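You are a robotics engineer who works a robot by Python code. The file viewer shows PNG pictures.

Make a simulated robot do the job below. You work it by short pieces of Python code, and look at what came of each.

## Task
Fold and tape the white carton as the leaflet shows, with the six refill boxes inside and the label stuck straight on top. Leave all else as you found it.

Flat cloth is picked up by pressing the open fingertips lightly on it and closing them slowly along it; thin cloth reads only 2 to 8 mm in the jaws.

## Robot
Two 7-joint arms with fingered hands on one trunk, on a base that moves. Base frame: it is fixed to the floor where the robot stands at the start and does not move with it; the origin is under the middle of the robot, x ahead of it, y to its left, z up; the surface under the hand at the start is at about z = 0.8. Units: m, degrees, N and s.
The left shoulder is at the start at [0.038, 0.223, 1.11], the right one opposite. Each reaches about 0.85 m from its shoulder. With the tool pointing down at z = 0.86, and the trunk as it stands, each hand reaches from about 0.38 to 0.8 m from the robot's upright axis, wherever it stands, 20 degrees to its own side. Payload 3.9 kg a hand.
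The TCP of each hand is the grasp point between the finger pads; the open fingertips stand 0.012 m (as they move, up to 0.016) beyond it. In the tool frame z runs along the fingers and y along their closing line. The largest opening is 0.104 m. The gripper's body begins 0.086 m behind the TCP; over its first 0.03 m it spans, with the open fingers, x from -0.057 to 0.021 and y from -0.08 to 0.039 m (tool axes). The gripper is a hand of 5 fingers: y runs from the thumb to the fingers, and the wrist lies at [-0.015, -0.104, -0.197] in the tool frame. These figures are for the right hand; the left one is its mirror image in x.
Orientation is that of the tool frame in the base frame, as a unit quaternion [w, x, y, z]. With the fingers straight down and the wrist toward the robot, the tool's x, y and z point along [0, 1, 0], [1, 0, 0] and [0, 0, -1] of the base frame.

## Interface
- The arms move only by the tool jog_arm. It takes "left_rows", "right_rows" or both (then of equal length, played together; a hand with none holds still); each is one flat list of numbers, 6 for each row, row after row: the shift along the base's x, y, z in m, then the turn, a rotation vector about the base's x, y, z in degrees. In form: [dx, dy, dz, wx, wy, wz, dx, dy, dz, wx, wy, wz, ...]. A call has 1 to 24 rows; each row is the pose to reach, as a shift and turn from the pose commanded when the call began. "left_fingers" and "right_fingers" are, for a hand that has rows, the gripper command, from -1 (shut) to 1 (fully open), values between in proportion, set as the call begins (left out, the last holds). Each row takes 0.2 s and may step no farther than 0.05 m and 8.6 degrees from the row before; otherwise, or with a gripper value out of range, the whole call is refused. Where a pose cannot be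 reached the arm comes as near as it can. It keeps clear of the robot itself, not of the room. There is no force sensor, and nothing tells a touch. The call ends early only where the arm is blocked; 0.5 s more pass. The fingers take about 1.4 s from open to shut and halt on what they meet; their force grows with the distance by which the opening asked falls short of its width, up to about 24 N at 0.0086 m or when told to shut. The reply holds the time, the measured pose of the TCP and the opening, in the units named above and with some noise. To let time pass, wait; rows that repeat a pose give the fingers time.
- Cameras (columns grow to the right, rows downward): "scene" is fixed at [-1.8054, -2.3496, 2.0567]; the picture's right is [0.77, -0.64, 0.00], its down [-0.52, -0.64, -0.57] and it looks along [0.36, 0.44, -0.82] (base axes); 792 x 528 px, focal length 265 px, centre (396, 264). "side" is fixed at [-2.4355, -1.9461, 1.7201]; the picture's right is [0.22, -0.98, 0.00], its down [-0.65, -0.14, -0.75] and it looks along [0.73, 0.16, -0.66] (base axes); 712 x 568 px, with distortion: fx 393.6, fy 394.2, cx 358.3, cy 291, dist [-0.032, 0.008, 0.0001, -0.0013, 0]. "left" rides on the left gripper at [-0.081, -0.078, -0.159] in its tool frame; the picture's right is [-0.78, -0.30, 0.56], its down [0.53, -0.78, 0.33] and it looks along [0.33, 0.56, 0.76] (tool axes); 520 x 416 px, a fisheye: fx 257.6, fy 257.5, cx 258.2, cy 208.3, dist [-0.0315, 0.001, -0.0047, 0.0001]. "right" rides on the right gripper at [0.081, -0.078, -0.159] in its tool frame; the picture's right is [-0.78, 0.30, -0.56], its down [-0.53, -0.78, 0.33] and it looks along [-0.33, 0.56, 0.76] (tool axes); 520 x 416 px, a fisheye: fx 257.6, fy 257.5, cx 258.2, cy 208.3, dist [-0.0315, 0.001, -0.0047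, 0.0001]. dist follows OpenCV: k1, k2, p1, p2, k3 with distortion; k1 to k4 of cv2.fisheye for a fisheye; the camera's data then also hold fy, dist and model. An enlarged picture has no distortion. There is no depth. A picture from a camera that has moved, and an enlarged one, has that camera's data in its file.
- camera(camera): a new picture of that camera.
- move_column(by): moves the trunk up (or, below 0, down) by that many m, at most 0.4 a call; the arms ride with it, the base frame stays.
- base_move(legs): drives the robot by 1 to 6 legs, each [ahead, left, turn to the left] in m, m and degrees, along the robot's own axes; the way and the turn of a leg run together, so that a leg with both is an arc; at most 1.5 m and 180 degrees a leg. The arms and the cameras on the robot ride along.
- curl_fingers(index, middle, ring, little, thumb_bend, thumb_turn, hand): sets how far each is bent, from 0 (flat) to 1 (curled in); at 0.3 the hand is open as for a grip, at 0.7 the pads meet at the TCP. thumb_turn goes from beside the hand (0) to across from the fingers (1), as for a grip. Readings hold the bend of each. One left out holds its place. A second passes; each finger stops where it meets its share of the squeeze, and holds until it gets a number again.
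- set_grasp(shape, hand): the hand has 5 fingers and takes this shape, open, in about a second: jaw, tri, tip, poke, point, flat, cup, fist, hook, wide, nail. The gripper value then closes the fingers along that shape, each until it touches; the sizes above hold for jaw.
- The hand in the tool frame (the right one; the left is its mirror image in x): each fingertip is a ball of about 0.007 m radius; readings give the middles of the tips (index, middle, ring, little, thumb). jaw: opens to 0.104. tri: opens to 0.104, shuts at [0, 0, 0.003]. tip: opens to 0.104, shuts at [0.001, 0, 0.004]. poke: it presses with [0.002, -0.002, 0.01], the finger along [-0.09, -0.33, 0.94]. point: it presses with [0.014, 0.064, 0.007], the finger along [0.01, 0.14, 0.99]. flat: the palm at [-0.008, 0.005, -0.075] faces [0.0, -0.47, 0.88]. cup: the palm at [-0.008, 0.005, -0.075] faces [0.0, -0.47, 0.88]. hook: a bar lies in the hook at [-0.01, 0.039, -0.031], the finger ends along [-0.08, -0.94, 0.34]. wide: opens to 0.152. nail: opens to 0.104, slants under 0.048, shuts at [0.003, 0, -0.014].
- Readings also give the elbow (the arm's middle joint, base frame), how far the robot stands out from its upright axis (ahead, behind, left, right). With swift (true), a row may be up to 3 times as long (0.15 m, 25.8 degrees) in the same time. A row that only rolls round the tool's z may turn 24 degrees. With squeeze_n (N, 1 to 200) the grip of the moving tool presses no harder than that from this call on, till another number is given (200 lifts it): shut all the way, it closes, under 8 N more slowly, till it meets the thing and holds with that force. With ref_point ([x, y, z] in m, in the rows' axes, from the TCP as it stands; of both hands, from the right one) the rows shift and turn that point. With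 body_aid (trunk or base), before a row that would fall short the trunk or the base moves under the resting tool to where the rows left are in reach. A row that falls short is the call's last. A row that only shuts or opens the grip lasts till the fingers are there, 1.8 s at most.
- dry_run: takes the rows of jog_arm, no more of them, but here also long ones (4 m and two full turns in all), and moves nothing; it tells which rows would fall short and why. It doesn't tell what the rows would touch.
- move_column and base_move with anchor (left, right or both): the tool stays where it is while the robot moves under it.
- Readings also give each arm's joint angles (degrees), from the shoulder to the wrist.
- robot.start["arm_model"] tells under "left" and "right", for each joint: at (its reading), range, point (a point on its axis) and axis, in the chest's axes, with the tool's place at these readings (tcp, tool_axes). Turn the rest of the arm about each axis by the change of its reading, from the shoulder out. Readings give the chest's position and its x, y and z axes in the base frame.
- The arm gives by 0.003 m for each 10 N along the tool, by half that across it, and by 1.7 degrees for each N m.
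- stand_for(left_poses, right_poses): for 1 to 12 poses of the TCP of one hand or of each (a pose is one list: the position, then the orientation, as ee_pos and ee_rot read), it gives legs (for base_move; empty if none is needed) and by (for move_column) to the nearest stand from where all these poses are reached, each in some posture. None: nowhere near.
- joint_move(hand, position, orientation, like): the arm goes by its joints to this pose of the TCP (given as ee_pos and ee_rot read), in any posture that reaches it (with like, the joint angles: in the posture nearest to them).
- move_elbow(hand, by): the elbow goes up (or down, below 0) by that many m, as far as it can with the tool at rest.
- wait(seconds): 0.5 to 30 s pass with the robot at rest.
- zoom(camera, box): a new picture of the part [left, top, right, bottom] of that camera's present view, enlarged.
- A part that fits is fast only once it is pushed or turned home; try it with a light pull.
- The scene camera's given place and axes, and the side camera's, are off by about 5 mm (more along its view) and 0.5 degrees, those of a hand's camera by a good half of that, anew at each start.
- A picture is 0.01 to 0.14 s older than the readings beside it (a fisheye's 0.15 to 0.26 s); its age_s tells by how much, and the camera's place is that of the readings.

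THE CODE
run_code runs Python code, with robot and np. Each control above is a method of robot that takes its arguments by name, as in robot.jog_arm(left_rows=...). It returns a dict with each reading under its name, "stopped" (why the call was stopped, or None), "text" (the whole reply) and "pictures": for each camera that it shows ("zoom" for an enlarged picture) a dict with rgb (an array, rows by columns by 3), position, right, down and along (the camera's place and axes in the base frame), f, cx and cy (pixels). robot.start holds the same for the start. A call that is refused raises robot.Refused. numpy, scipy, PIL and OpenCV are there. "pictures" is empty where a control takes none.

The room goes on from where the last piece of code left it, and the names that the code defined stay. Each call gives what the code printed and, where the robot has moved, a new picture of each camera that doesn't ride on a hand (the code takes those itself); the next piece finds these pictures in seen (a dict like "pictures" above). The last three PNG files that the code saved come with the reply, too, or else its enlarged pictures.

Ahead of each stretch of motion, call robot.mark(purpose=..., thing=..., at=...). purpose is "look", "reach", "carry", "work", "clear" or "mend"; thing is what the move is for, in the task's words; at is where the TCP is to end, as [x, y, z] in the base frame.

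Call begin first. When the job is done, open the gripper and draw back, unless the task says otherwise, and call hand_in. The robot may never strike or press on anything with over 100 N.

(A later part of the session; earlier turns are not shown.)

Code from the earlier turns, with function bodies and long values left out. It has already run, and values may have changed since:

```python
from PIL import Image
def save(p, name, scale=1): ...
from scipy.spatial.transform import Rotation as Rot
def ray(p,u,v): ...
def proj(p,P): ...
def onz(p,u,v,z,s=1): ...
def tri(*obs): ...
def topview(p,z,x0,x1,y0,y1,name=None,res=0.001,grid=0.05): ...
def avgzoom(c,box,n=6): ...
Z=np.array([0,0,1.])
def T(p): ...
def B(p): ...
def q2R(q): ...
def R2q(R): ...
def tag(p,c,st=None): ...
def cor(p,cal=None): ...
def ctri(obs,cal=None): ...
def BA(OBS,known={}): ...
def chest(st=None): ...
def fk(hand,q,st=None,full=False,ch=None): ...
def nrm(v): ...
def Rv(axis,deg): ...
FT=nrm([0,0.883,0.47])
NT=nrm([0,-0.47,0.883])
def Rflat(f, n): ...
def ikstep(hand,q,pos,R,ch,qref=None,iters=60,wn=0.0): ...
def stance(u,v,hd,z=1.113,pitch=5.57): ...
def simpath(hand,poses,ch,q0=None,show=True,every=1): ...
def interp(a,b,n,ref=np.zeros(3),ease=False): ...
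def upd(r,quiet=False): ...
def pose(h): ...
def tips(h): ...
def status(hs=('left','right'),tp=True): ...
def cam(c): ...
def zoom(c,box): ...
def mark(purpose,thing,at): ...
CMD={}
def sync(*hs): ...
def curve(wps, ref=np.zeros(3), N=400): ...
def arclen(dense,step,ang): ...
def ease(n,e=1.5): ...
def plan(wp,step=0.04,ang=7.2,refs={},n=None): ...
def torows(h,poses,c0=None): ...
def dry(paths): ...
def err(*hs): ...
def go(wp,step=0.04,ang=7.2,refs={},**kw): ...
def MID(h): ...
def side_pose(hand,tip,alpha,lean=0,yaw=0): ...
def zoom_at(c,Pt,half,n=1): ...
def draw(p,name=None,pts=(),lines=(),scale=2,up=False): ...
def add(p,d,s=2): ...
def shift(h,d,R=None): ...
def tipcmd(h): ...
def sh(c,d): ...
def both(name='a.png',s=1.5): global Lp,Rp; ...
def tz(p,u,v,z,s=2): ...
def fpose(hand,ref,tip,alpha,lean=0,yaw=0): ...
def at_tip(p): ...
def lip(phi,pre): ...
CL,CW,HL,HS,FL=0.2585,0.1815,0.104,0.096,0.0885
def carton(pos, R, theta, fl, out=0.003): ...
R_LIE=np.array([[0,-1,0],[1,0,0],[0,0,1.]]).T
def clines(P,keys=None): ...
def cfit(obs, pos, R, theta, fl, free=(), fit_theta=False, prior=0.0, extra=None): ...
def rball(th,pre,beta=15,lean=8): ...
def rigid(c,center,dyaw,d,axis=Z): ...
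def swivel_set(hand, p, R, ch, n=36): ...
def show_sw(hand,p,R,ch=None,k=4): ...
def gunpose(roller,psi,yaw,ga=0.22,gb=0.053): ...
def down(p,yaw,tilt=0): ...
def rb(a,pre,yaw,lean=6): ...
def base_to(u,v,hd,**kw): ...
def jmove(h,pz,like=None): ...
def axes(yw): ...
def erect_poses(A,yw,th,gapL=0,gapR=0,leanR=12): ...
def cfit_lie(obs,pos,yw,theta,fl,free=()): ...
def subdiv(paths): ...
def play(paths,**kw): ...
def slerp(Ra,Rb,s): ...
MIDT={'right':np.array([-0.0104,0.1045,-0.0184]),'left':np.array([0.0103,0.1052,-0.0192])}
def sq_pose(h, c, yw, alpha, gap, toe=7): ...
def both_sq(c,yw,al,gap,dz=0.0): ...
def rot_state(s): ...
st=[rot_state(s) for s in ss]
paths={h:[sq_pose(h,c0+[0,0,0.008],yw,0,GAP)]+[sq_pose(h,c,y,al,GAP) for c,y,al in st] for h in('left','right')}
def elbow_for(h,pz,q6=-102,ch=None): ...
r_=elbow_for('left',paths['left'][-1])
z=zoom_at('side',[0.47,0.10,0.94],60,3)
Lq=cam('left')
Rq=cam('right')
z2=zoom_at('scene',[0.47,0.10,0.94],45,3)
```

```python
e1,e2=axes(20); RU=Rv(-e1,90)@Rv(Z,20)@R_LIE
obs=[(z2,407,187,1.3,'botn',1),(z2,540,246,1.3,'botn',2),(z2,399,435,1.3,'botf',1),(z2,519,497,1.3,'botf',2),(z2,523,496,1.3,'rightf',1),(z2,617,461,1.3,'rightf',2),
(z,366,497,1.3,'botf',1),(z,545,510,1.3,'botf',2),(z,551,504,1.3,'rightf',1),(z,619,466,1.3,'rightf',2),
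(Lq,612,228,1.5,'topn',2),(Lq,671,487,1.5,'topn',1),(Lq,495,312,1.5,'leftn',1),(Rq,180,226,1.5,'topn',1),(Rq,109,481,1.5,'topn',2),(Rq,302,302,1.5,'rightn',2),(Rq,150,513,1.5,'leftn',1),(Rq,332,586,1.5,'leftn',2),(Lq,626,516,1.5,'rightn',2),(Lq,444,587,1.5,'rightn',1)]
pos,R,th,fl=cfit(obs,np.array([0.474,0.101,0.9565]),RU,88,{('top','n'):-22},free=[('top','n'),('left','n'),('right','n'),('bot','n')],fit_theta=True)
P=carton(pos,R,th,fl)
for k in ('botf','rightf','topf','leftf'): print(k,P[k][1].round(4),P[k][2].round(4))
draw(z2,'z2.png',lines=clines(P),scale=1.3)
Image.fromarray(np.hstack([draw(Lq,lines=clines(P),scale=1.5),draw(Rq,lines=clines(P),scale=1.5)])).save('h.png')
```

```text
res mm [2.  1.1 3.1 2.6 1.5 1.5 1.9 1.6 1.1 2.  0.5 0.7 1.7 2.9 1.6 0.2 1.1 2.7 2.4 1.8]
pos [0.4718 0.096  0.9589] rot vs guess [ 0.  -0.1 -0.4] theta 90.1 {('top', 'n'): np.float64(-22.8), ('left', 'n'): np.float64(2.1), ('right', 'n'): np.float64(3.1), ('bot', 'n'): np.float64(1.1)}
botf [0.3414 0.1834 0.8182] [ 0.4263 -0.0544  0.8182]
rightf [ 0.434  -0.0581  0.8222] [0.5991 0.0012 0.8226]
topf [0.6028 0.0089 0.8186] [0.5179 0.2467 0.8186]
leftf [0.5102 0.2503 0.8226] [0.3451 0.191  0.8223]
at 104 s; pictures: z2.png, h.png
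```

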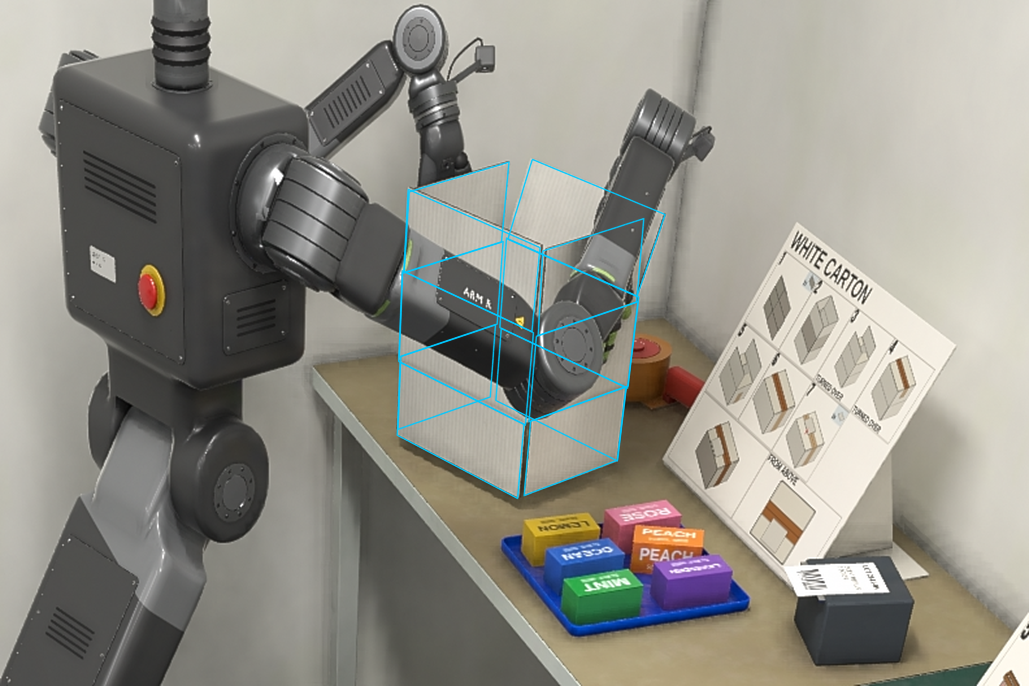

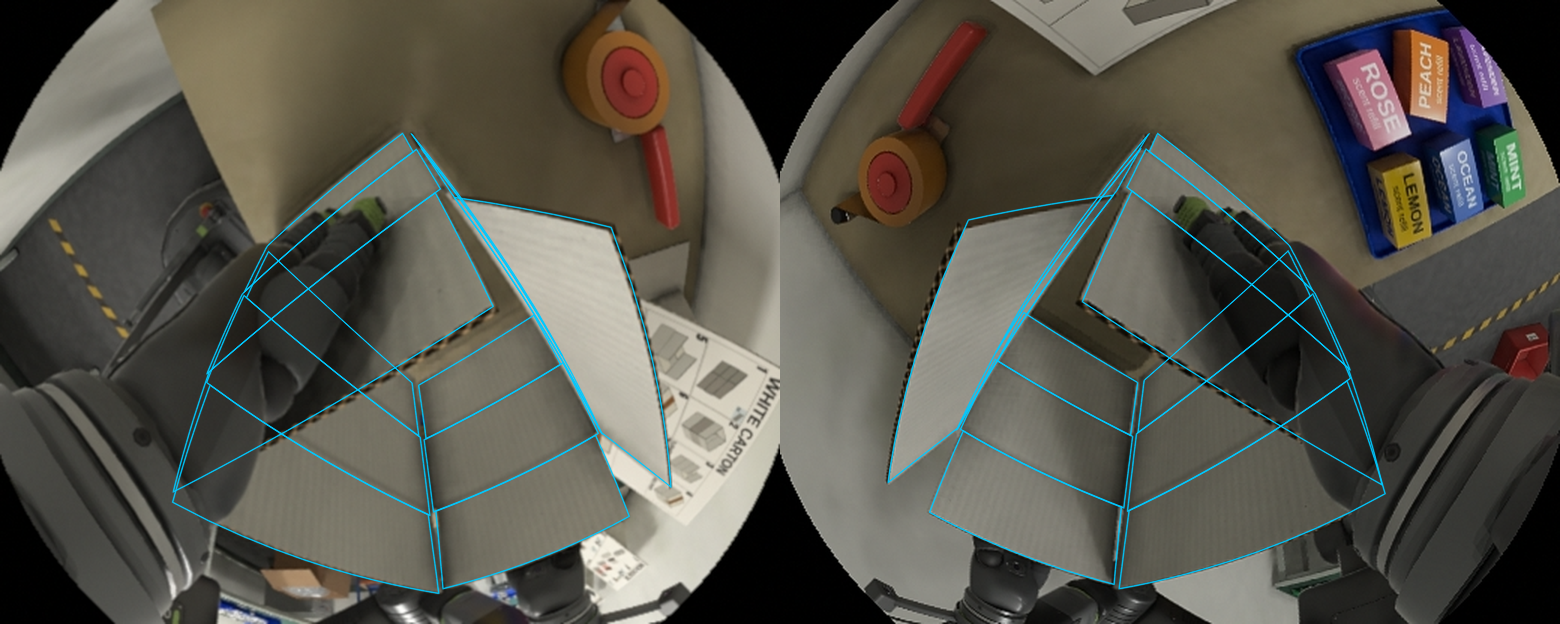

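```python
CP=dict(pos=pos,R=R,th=th,fl=fl)
d=np.array([0.008,0.003,-0.0185])
mark('carry','white carton',CMD['right'][0]+d)
r=go({h:[shift(h,d)] for h in ('left','right')},step=0.012)
err(); 
c=pos+d; e1,e2=axes(19.6)
def tip_pose(h,tip,yw,toe=7,lean=0):
    sg=1 if h=='right' else -1
    R=Rv(Z,sg*toe)@side_pose(h,[0,0,0],90,lean,yw)[1]
    return np.array(tip,float)-R@MIDT[h],R
print([np.degrees(Rot.from_matrix(tip_pose(h,[0,0,0],19.6,0)[1]@CMD[h][1].T).as_rotvec()).round(1) for h in ('left','right')])
print(MIDT, FT, NT)
```

```text
left dev mm [2.3 5.5 0.3] deg [2.48 0.91 0.19]
right dev mm [ 5.4 -8.7 -1.2] deg [-2.86 -1.08  0.03]
[array([ 6.6,  2.4, -0.4]), array([-6.6, -2.4, -0.4])]
{'right': array([-0.0104,  0.1045, -0.0184]), 'left': array([ 0.0103,  0.1052, -0.0192])} [0.     0.8827 0.4699] [ 0.     -0.4699  0.8827]
at 105 s; pictures: scene, side
```

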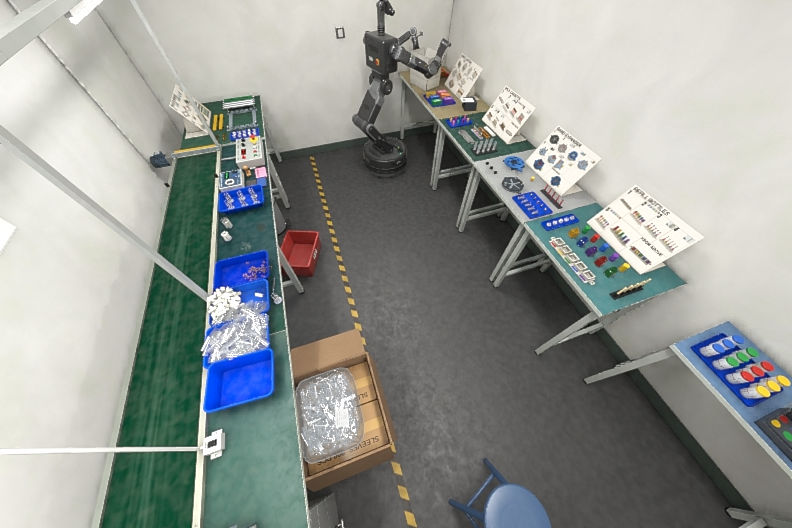

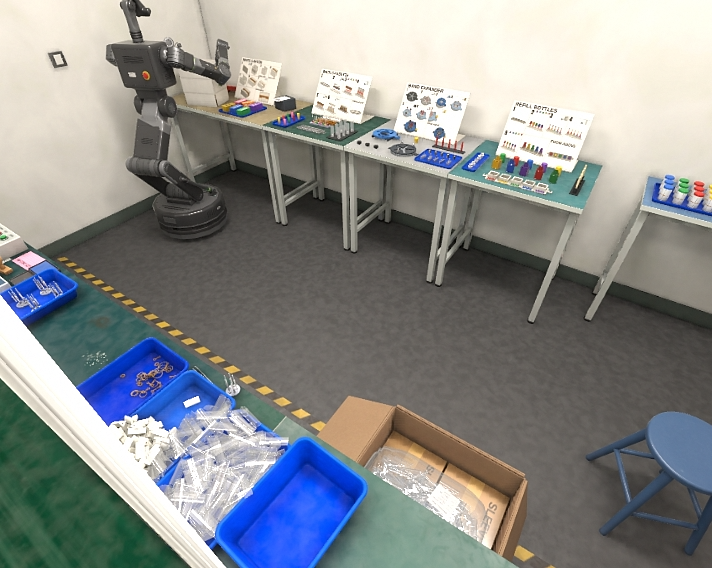

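```python
YW=19.6
def sflap(h,c,yw,a,r=0.068,off=0.0,alpha=80,lean=7,fwd=0.0):
    # middle fingertip on the outer face of the short flap folded by a
    e1,e2=axes(yw); sg=1 if h=='right' else -1; o=sg*e1
    hinge=np.array(c)+o*(CL/2+0.0015)+Z*HS/2
    ar=np.radians(a); dv=Z*np.cos(ar)-o*np.sin(ar); nf=o*np.cos(ar)+Z*np.sin(ar)
    tip=hinge+dv*r+nf*(0.0015+0.0068+off)+fwd*e2
    return fpose(h,MIDT[h],tip,alpha,lean,yw)
print(HS,HL,FL,c)
ch=chest()
for h in ('left','right'):
    ps=[sflap(h,c,YW,0,off=0.012,alpha=65,fwd=0.01)]+[sflap(h,c,YW,a,alpha=np.interp(a,[0,45,130],[65,68,85]),fwd=0.01) for a in (0,30,60,90,110,130)]
    print(h); simpath(h,interp(CMD[h],ps[0],4)+ps[1:],ch)
```

```text
0.096 0.104 0.0885 [0.4798 0.099  0.9404]
left
0 [ 56  22 -32  88  71 -99 134] err 0.000 elbow [0.127 0.361 1.056] wrist [0.376 0.302 1.217]
1 [ 56  24 -31  96  69 -98 136] err 0.000 elbow [0.12  0.371 1.06 ] wrist [0.349 0.297 1.243]
2 [ 57  26 -29 102  68 -98 138] err 0.000 elbow [0.115 0.38  1.065] wrist [0.323 0.292 1.267]
3 [ 58  28 -28 107  66 -97 139] err 0.000 elbow [0.112 0.387 1.072] wrist [0.298 0.288 1.289]
4 [ 58  26 -29 107  65 -97 140] err 0.000 elbow [0.118 0.381 1.072] wrist [0.302 0.276 1.289]
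5 [ 60  22 -32 104  63 -97 143] err 0.000 elbow [0.139 0.362 1.075] wrist [0.322 0.247 1.288]
6 [ 61  18 -35  99  62 -97 143] err 0.000 elbow [0.152 0.343 1.072] wrist [0.347 0.227 1.273]
7 [ 60  15 -36  92  64 -96 142] err 0.000 elbow [0.158 0.33  1.067] wrist [0.377 0.224 1.248]
8 [ 59  15 -37  88  65 -96 139] err 0.000 elbow [0.158 0.327 1.063] wrist [0.394 0.232 1.228]
9 [ 59  15 -36  83  67 -96 137] err 0.000 elbow [0.156 0.327 1.06 ] wrist [0.408 0.248 1.209]
right
0 [  56   26  -29   86   74 -101  127] err 0.000 elbow [ 0.344 -0.301  1.061] wrist [ 0.528 -0.118  1.217]
1 [  56   29  -27   93   73 -100  129] err 0.000 elbow [ 0.343 -0.316  1.063] wrist [ 0.504 -0.133  1.243]
2 [ 56  31 -25 100  72 -99 130] err 0.000 elbow [ 0.342 -0.329  1.067] wrist [ 0.481 -0.148  1.267]
3 [ 56  33 -23 105  71 -98 131] err 0.000 elbow [ 0.342 -0.34   1.072] wrist [ 0.459 -0.163  1.289]
4 [ 56  32 -24 105  70 -98 133] err 0.000 elbow [ 0.344 -0.332  1.072] wrist [ 0.455 -0.152  1.289]
5 [ 58  27 -28 104  68 -98 136] err 0.000 elbow [ 0.35  -0.306  1.074] wrist [ 0.451 -0.116  1.288]
6 [ 59  24 -31 100  67 -98 137] err 0.000 elbow [ 0.352 -0.283  1.07 ] wrist [ 0.458 -0.085  1.273]
7 [ 59  21 -33  93  68 -98 136] err 0.000 elbow [ 0.35  -0.268  1.065] wrist [ 0.48  -0.064  1.248]
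8 [ 58  20 -33  89  69 -98 134] err 0.000 elbow [ 0.349 -0.265  1.062] wrist [ 0.498 -0.06   1.228]
9 [ 58  20 -34  83  71 -98 131] err 0.000 elbow [ 0.348 -0.264  1.06 ] wrist [ 0.518 -0.063  1.209]
at 105 s; pictures: none, as the robot has not moved
```

```python
e1,e2=axes(YW)
wp={}
for h in ('left','right'):
    sg=1 if h=='right' else -1
    w1=fpose(h,MIDT[h],c+sg*e1*(CL/2+0.003+0.0068+0.012)+0.008*e2+Z*0.004,90,7,YW)
    w2=fpose(h,MIDT[h],c+sg*e1*(CL/2+0.003+0.0068+0.018)+0.008*e2+Z*0.055,78,7,YW)
    wp[h]=[w1,w2,sflap(h,c,YW,0,off=0.012,alpha=65,fwd=0.01)]
mark('reach','short flaps of the white carton',wp['right'][-1][0])
r=go(wp,step=0.025,ang=6)
status(); err()
def hands(name='h.png',P=None,s=1.5):
    L=cam('left'); Rr=cam('right'); ln=clines(P) if P else ()
    Image.fromarray(np.hstack([draw(L,lines=ln,scale=s),draw(Rr,lines=ln,scale=s)])).save(name); return L,Rr
Lq,Rq=hands()
z=zoom_at('side',[0.47,0.10,0.97],55,2); save(z,'z.png',1.3)
z2=zoom_at('scene',[0.47,0.10,0.97],38,2); save(z2,'z2.png',1.3)
```

```text
left tcp [0.4347 0.182  1.145 ] q [ 58  27 -28 107  66 -98 139] elbow [0.112 0.385 1.074] bend [0.0, 0.0, 0.0, 0.0, 0.7, 0.0] w 0.0958
   tips [[0.4535, 0.2512, 1.0751], [0.4403, 0.2432, 1.0562], [0.418, 0.2362, 1.0552], [0.3881, 0.2267, 1.0692], [0.4577, 0.2599, 1.1282]]
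right tcp [0.4987 0.0008 1.1438] q [ 58  36 -27 104  74 -95 132] elbow [ 0.342 -0.355  1.087] bend [0.0, 0.0, 0.0, 0.0, 0.32, 0.0] w 0.0
   tips [[0.5565, -0.0406, 1.0742], [0.5421, -0.0434, 1.0547], [0.519, -0.0524, 1.0544], [0.4912, -0.0656, 1.0686], [0.5671, -0.0457, 1.128]]
t 107.8 robot [-0.026 -0.047] 18.6 chest [-0.05  -0.056  1.216] pitch 1.0 [-0.33, 0.061]
left dev mm [ 1.8 -1.1  0.7] deg [-0.25  0.09 -0.03]
right dev mm [ 1.7 -2.5 -0.2] deg [-0.31  0.1  -0.18]
at 108 s; pictures: scene, side, h.png, z.png, z2.png
```

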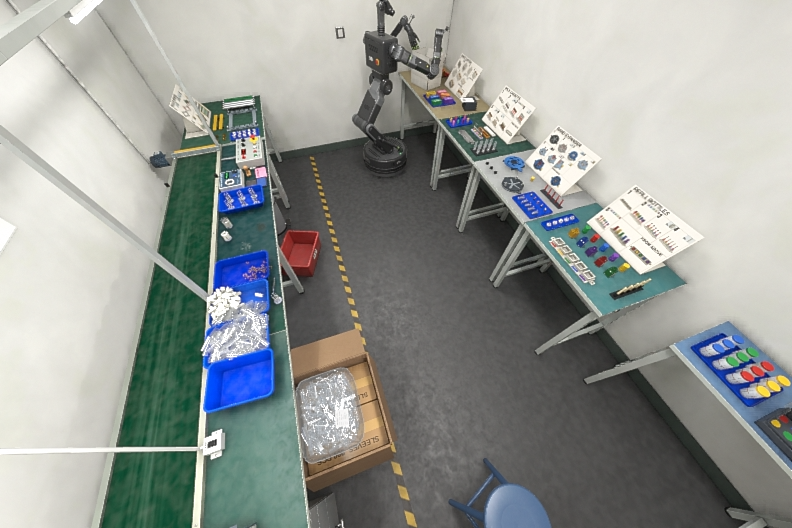

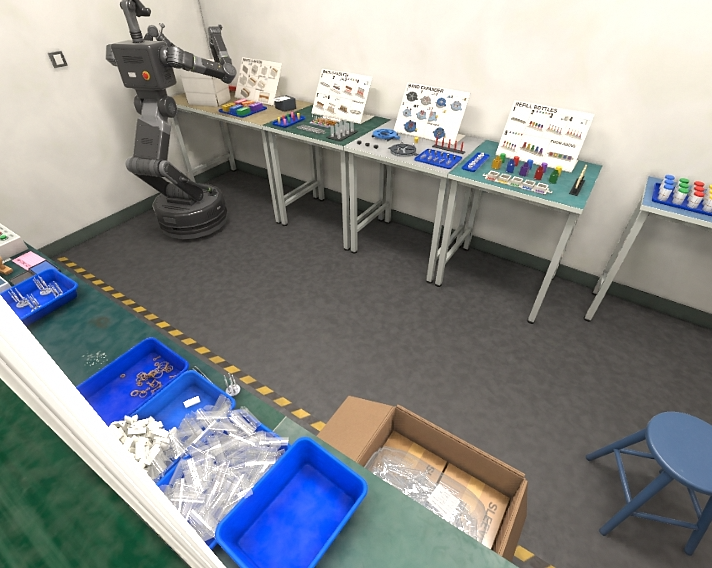

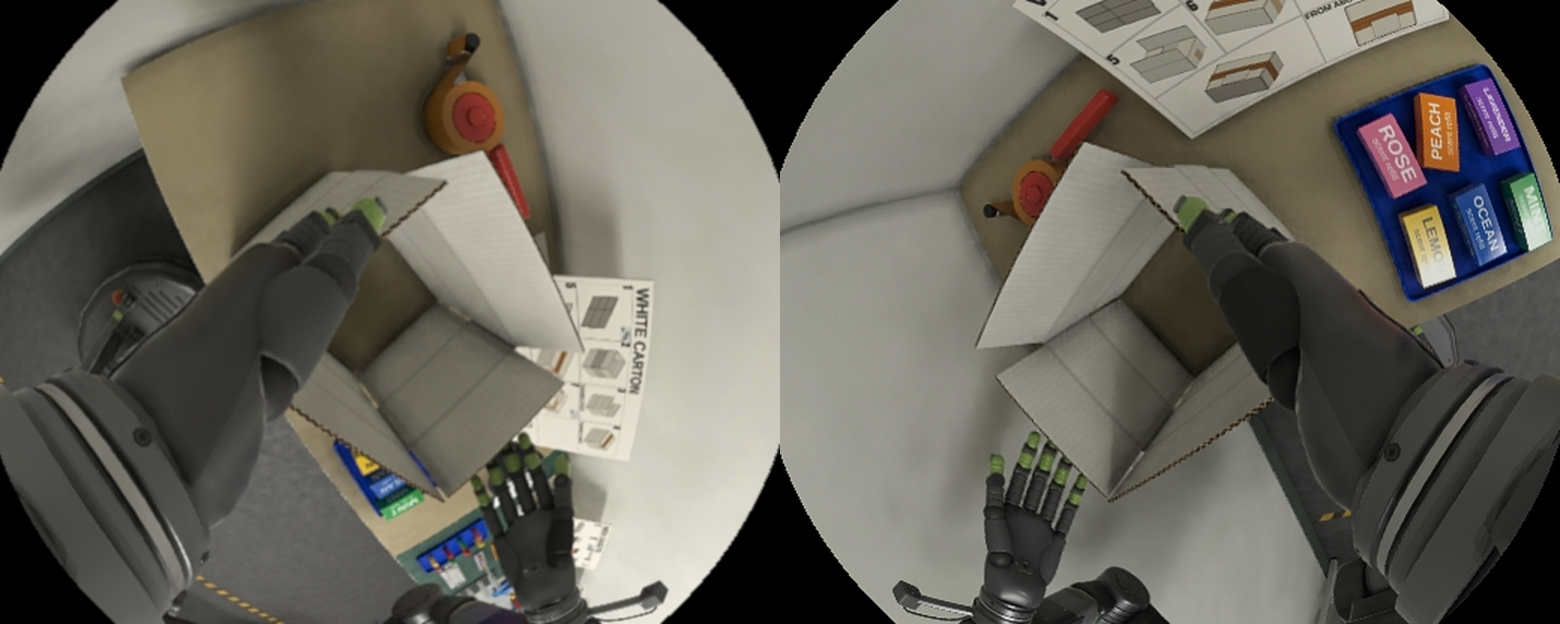

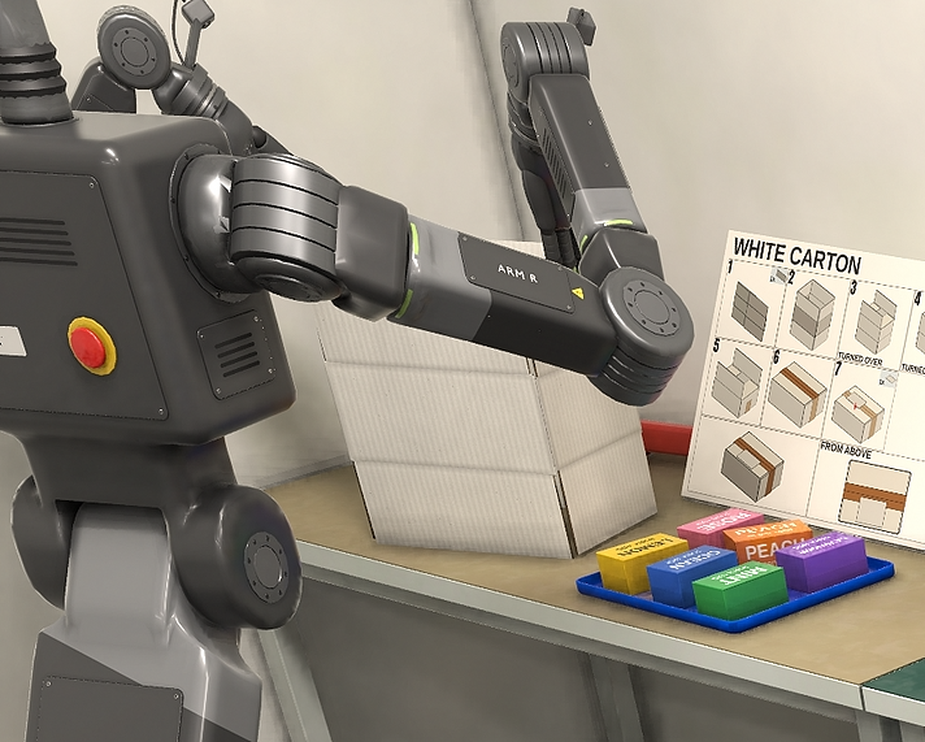

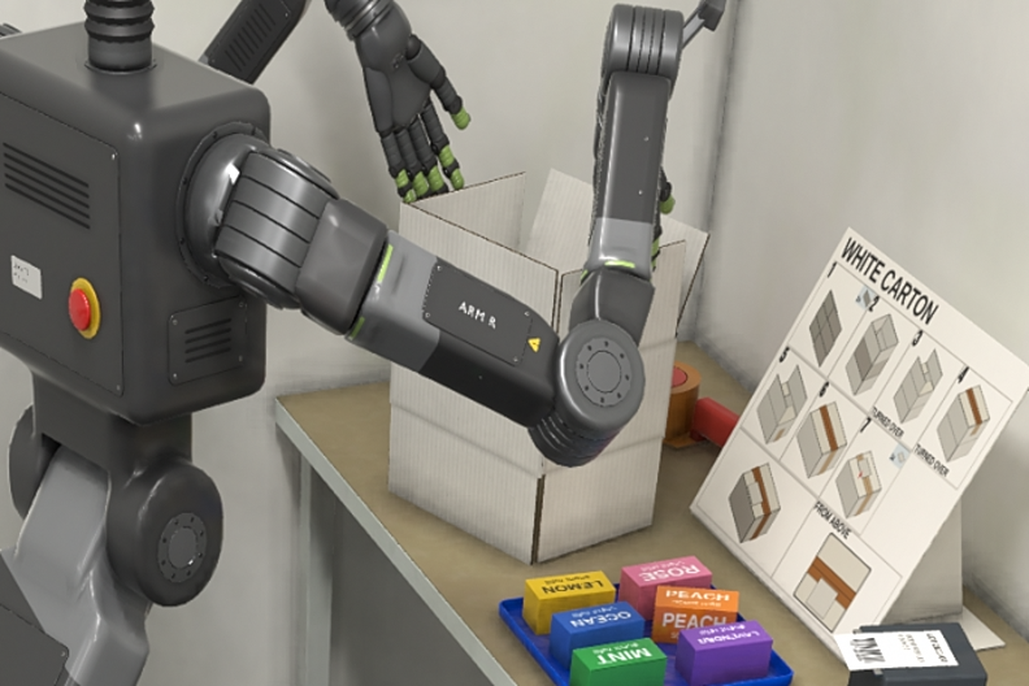

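```python
obs=[(z2,401,203,1.3,'botn',1),(z2,556,268,1.3,'botn',2),(z2,389,492,1.3,'botf',1),(z2,533,562,1.3,'botf',2),(z2,538,562,1.3,'rightf',1),(z2,651,524,1.3,'rightf',2),(z2,525,172,1.3,'leftn',1),(z2,686,240,1.3,'rightn',2),(z2,551,169,1.3,'topn',2),(z2,710,233,1.3,'topn',1),
(z,374,541,1.3,'botf',1),(z,570,559,1.3,'botf',2),(z,577,555,1.3,'rightf',1),(z,656,513,1.3,'rightf',2),
(Lq,485,152,1.5,'topn',2),(Lq,582,350,1.5,'topn',1),(Lq,445,182,1.5,'leftn',1),(Lq,563,382,1.5,'rightn',2),(Lq,446,498,1.5,'rightn',1),(Rq,303,142,1.5,'topn',1),(Rq,196,347,1.5,'topn',2),(Rq,343,172,1.5,'rightn',2),(Rq,217,377,1.5,'leftn',1),(Rq,328,499,1.5,'leftn',2)]
def upright(P,pos,R,th,f): return [(P['botf'][1][2]-0.8)*1000,(P['botf'][2][2]-0.8)*1000,(P['topf'][1][2]-0.8)*1000]
pos,R,th,fl=cfit(obs,c,Rv(Z,-0.4)@RU,88,{('top','n'):-22},free=[('top','n'),('left','n'),('right','n'),('bot','n')],fit_theta=True)
P=carton(pos,R,th,fl)
def yawof(R): return np.degrees(np.arctan2(R[0,0],-R[1,0]))
print('yaw',yawof(R))
Image.fromarray(np.hstack([draw(Lq,lines=clines(P),scale=1.5),draw(Rq,lines=clines(P),scale=1.5)])).save('h.png')
```

```text
res mm [0.5 3.2 3.5 5.9 2.1 0.9 0.9 1.3 0.9 2.2 3.3 1.5 1.7 3.1 1.9 3.5 1.8 2.7 0.7 0.8 0.7 1.3 0.9 1.6]
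pos [0.4926 0.0997 0.9411] rot vs guess [ 0.1 -0.1  0.1] theta 86.9 {('top', 'n'): np.float64(-22.6), ('left', 'n'): np.float64(2.1), ('right', 'n'): np.float64(2.0), ('bot', 'n'): np.float64(1.5)}
yaw 19.689063393065794
at 108 s; pictures: h.png
```

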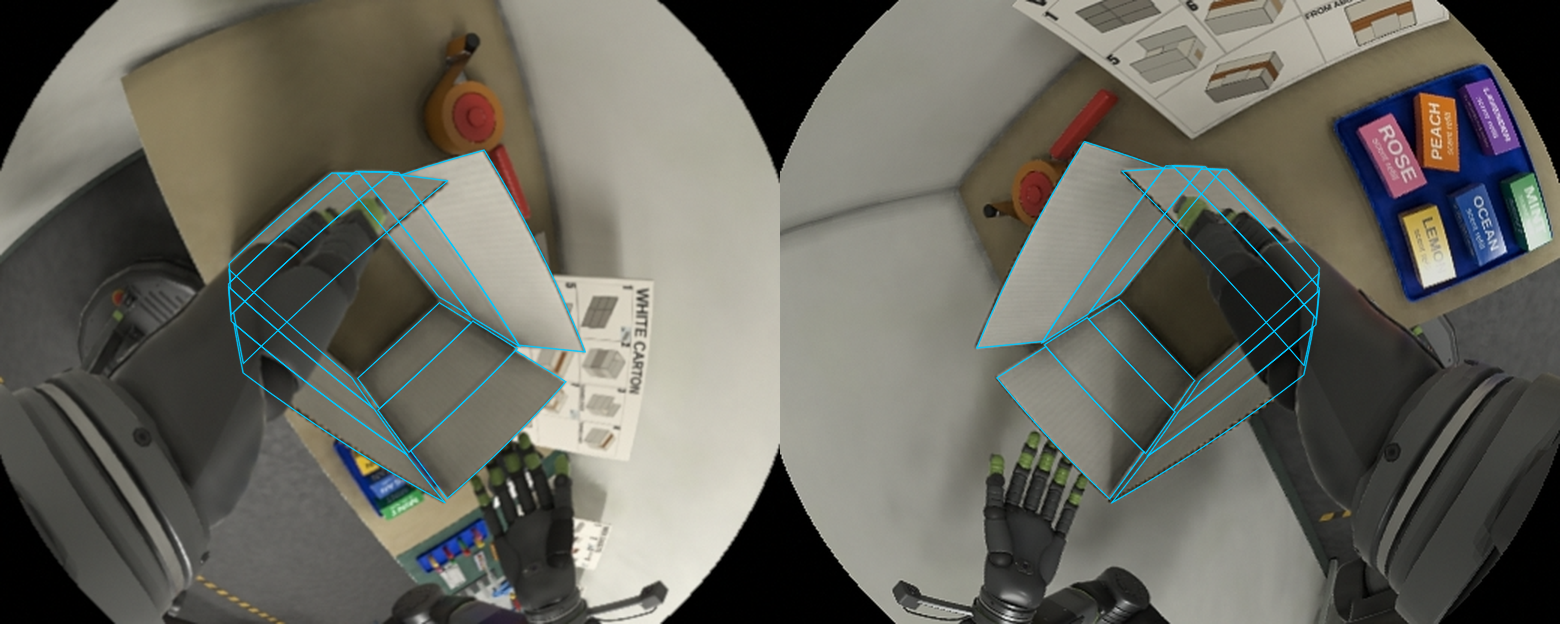

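```python
pos2,R2,th2,fl2=cfit(obs,pos,R,th,fl,free=[('top','n'),('left','n'),('right','n'),('bot','n'),('bot','f'),('right','f')],fit_theta=True)
P2=carton(pos2,R2,th2,fl2)
za=zoom_at('side',[0.47,0.10,0.87],35,3); zb=zoom_at('scene',[0.47,0.10,0.87],24,3)
k=('bot','botf','right','rightf','botn')
Image.fromarray(np.hstack([draw(za,scale=1.1),draw(za,lines=clines(P2,k),scale=1.1)])).save('z.png')
Image.fromarray(np.hstack([draw(zb,scale=1.0),draw(zb,lines=clines(P2,k),scale=1.0)])).save('z2.png')
```

```text
res mm [1.1 2.8 3.6 3.6 2.8 0.4 1.4 1.6 0.8 2.8 3.1 2.5 1.  2.9 2.5 2.7 1.2 2.2 0.4 0.6 0.9 1.  0.6 1.2]
pos [0.4918 0.1009 0.9408] rot vs guess [0.1 0.  0.1] theta 86.4 {('top', 'n'): np.float64(-23.0), ('left', 'n'): np.float64(2.6), ('right', 'n'): np.float64(1.4), ('bot', 'n'): np.float64(2.7), ('bot', 'f'): np.float64(3.2), ('right', 'f'): np.float64(-1.1)}
at 108 s; pictures: z.png, z2.png
```

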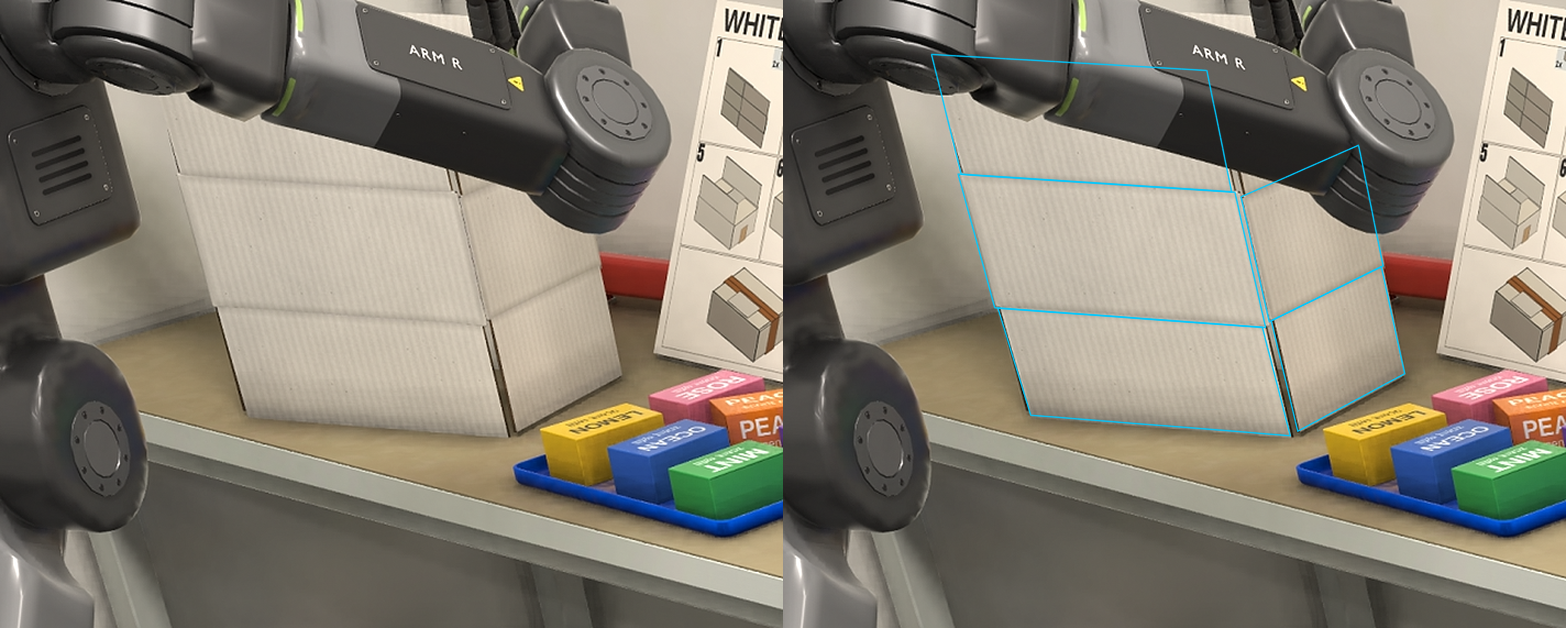

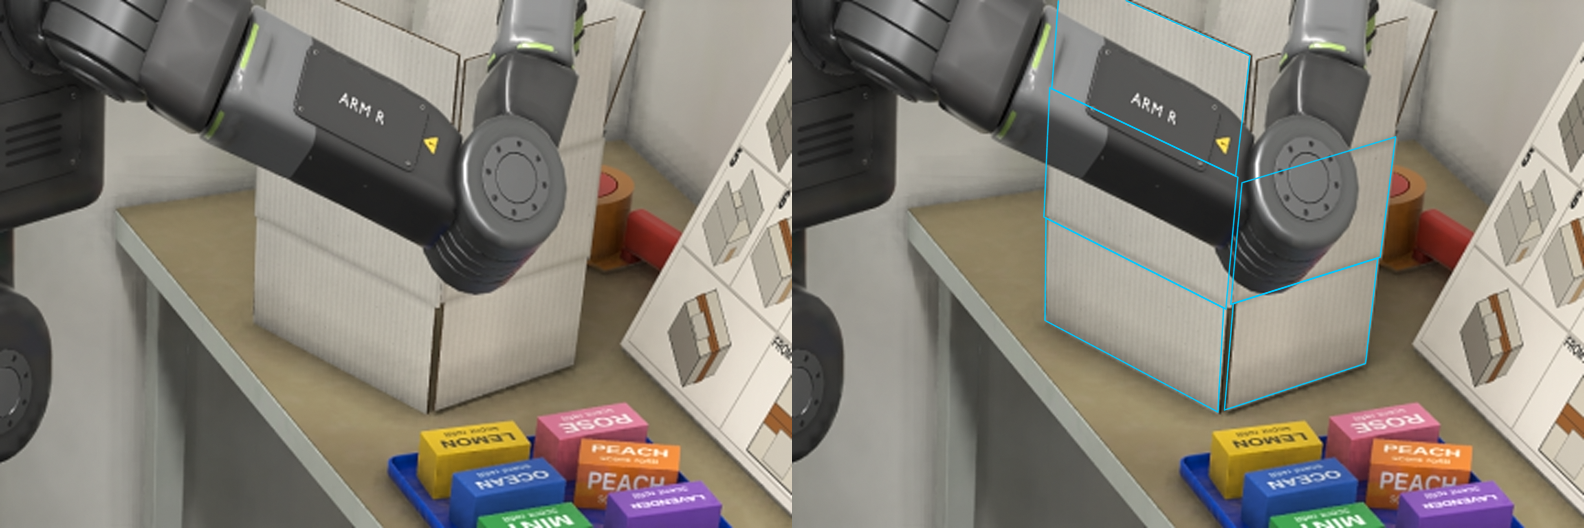

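```python
sync(); c=np.array([0.492,0.1003,0.9405]); YW=19.0
AL=lambda a: float(np.interp(a,[0,45,130],[65,68,85]))
def sp(h,a,**k): return sflap(h,c,YW,a,alpha=AL(a),fwd=0.010,**k)
paths={h:[sp(h,0,off=0.006),sp(h,4,off=0.001)]+[sp(h,a) for a in (14,26,39,52,65,78,89,97,101)] for h in ('left','right')}
mark('work','short flaps of the white carton',paths['right'][-1][0])
r=play(paths); status(); err()
P=carton(c,R,88,{('top','n'):-22,('left','n'):101,('right','n'):101})
Lq,Rq=hands(P=P)
z2=zoom_at('scene',[0.47,0.10,0.97],38,2); save(z2,'z2.png',1.3)
```

```text
left tcp [0.4936 0.1081 1.0774] q [ 62  14 -37  86  65 -96 138] elbow [0.164 0.324 1.073] bend [0.0, 0.03, 0.0, 0.0, 0.7, 0.0] w 0.0958
   tips [[0.4985, 0.1716, 1.0001], [0.4837, 0.1583, 0.9878], [0.458, 0.1566, 0.9905], [0.4327, 0.1501, 1.0108], [0.515, 0.1836, 1.0501]]
right tcp [0.5    0.0939 1.0765] q [ 61  22 -36  88  70 -95 135] elbow [ 0.351 -0.273  1.071] bend [0.0, 0.03, 0.0, 0.0, 0.32, 0.0] w 0.0
   tips [[0.5426, 0.048, 0.9992], [0.5219, 0.048, 0.987], [0.5021, 0.0343, 0.9889], [0.4784, 0.0219, 1.0097], [0.5647, 0.0472, 1.0496]]
t 110.5 robot [-0.026 -0.047] 18.6 chest [-0.05  -0.056  1.214] pitch 1.0 [-0.33, 0.061]
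left dev mm [-0.3 -0.1  2. ] deg [ 0.36 -0.22 -0.18]
right dev mm [ 1.2 -0.5  1.4] deg [ 0.02 -0.66 -0.03]
at 111 s; pictures: scene, side, h.png, z2.png
```

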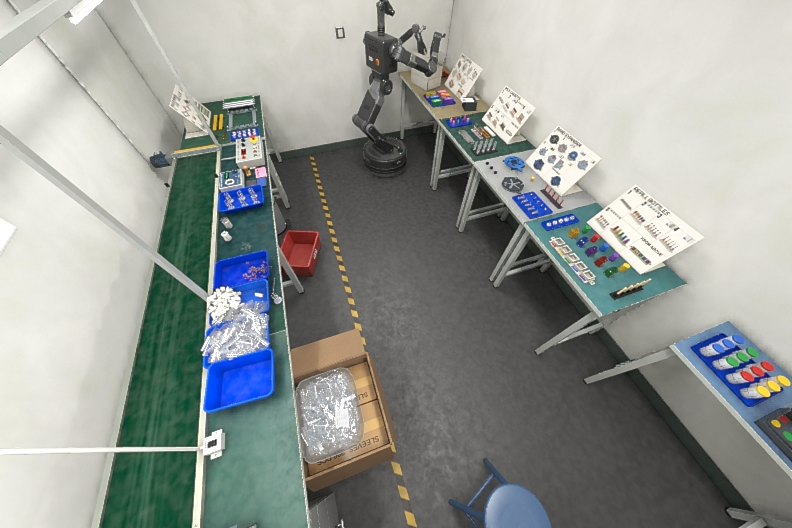

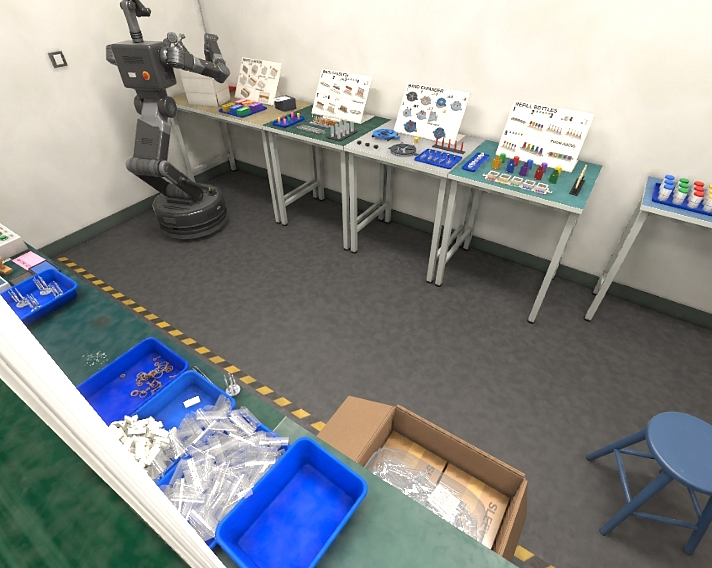

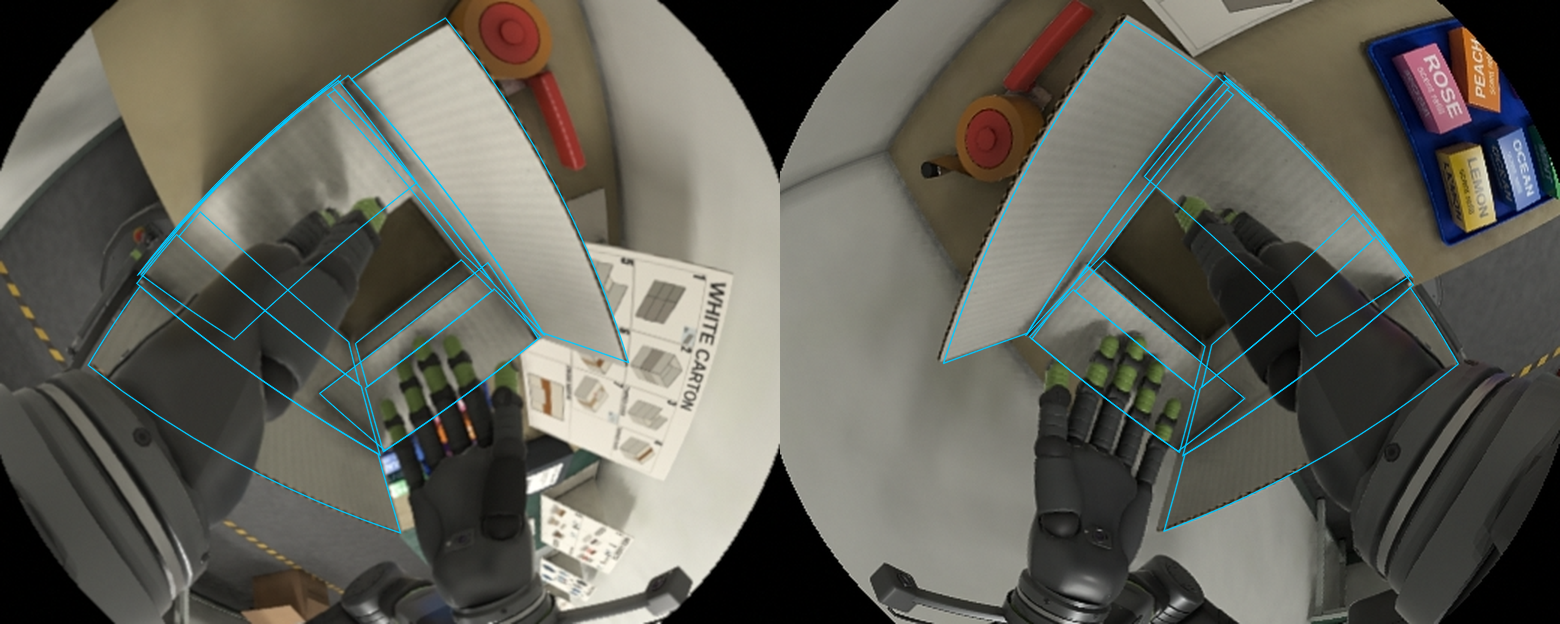

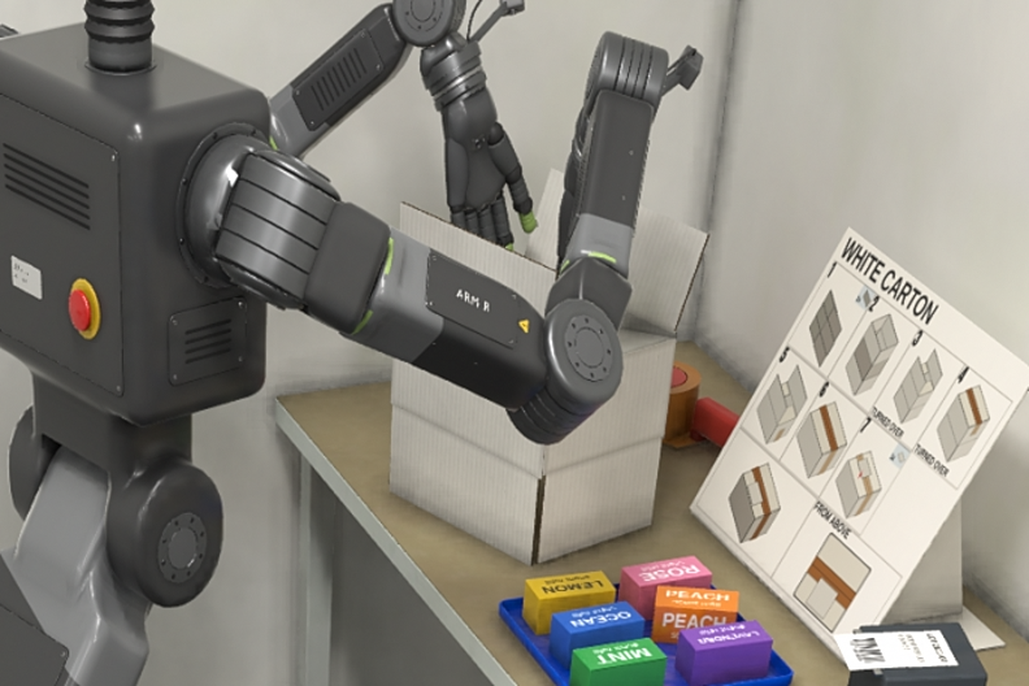

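```python
paths={h:[sp(h,a,r=rr) for a,rr in ((106,0.066),(111,0.064),(113,0.063))] for h in ('left','right')}
mark('work','short flaps of the white carton',paths['right'][-1][0])
r=play(paths); status(); err()
def flap_angle(h,i=1):
    e1,e2=axes(YW); sg=1 if h=='right' else -1; o=sg*e1; hinge=c+o*(CL/2+0.0015)+Z*HS/2; d=tips(h)[i]-hinge
    x=-d@o; zz=d[2]; rr=np.hypot(x,zz); return round(np.degrees(np.arctan2(x,zz)+np.arcsin(0.0083/rr)),1),round(rr,4)
print([flap_angle(h,i) for h in ('left','right') for i in (1,2)])
```

```text
left tcp [0.4943 0.1142 1.0636] q [ 61  14 -37  84  66 -96 136] elbow [0.163 0.325 1.068] bend [0.0, 0.01, 0.0, 0.0, 0.7, 0.0] w 0.0958
   tips [[0.4965, 0.1763, 0.9851], [0.4768, 0.1656, 0.9712], [0.4556, 0.1615, 0.9773], [0.4311, 0.1554, 0.9987], [0.515, 0.1891, 1.0342]]
right tcp [0.5059 0.09   1.0635] q [ 61  22 -36  85  72 -95 133] elbow [ 0.353 -0.27   1.073] bend [0.0, 0.0, 0.0, 0.0, 0.32, 0.0] w 0.0
   tips [[0.5445, 0.0437, 0.9844], [0.5254, 0.0388, 0.97], [0.5035, 0.0297, 0.9764], [0.481, 0.0174, 0.9985], [0.5692, 0.0433, 1.0336]]
t 111.7 robot [-0.026 -0.047] 18.6 chest [-0.05  -0.055  1.214] pitch 1.0 [-0.33, 0.061]
left dev mm [-0.7 -1.8  0.2] deg [ 0.13 -0.24 -0.2 ]
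right dev mm [1.4 1.2 0.4] deg [ 0.37  0.1  -0.17]
[(np.float64(112.3), np.float64(0.0663)), (np.float64(108.0), np.float64(0.0621)), (np.float64(114.0), np.float64(0.0645)), (np.float64(109.1), np.float64(0.0615))]
at 112 s; pictures: scene, side
```

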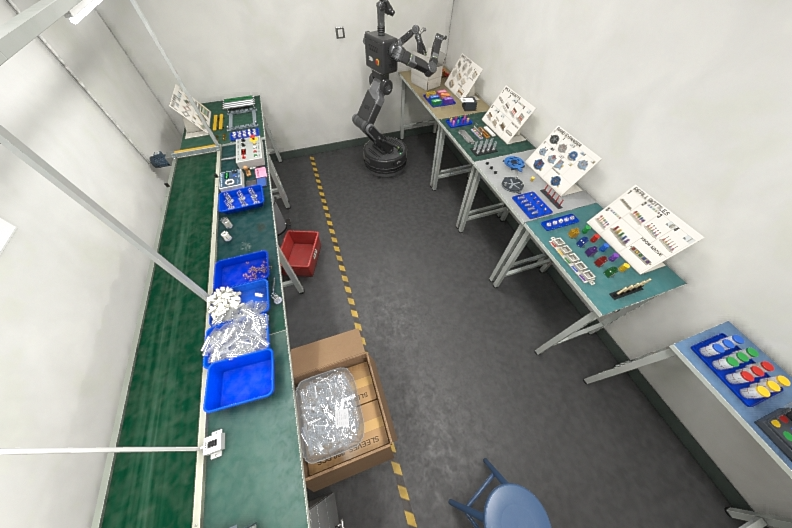

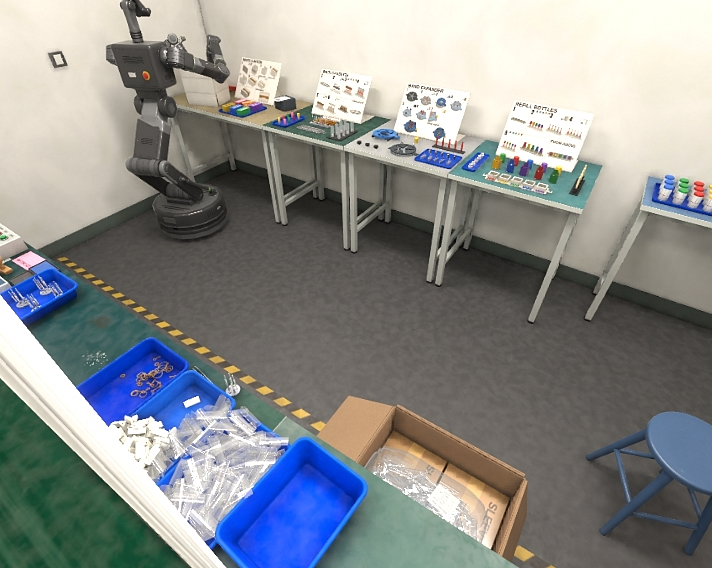

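```python
paths={h:[sp(h,a,r=rr) for a,rr in ((118,0.063),(124,0.063),(129,0.063),(131,0.063))] for h in ('left','right')}
mark('work','short flaps of the white carton',paths['right'][-1][0])
r=play(paths); status(); err()
print([flap_angle(h,i) for h in ('left','right') for i in (1,2)])
P=carton(c,R,88,{('top','n'):-22,('left','n'):131,('right','n'):131})
Lq,Rq=hands(P=P)
```

```text
left tcp [0.4974 0.1231 1.046 ] q [ 60  14 -36  79  68 -96 134] elbow [0.16  0.324 1.067] bend [0.0, 0.0, 0.0, 0.0, 0.7, 0.0] w 0.0958
   tips [[0.495, 0.1832, 0.966], [0.4749, 0.1781, 0.9543], [0.4536, 0.1684, 0.9611], [0.4305, 0.163, 0.9841], [0.5164, 0.1971, 1.0136]]
right tcp [0.5137 0.082  1.0446] q [ 60  22 -36  81  73 -96 130] elbow [ 0.354 -0.271  1.073] bend [0.0, 0.0, 0.0, 0.0, 0.32, 0.0] w 0.0
   tips [[0.5492, 0.0342, 0.9649], [0.5303, 0.026, 0.9511], [0.508, 0.0197, 0.9591], [0.4867, 0.0077, 0.9824], [0.5761, 0.0351, 1.0129]]
t 113.5 robot [-0.026 -0.047] 18.6 chest [-0.049 -0.056  1.214] pitch 1.0 [-0.33, 0.061]
left dev mm [ 0.4 -2.4  0.7] deg [-0.18  0.05  0.  ]
right dev mm [ 1.8 -0.7 -0.4] deg [ 0.16 -0.54 -0.06]
[(np.float64(131.2), np.float64(0.0619)), (np.float64(124.8), np.float64(0.0604)), (np.float64(135.7), np.float64(0.0608)), (np.float64(129.2), np.float64(0.0574))]
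at 114 s; pictures: scene, side, h.png
```

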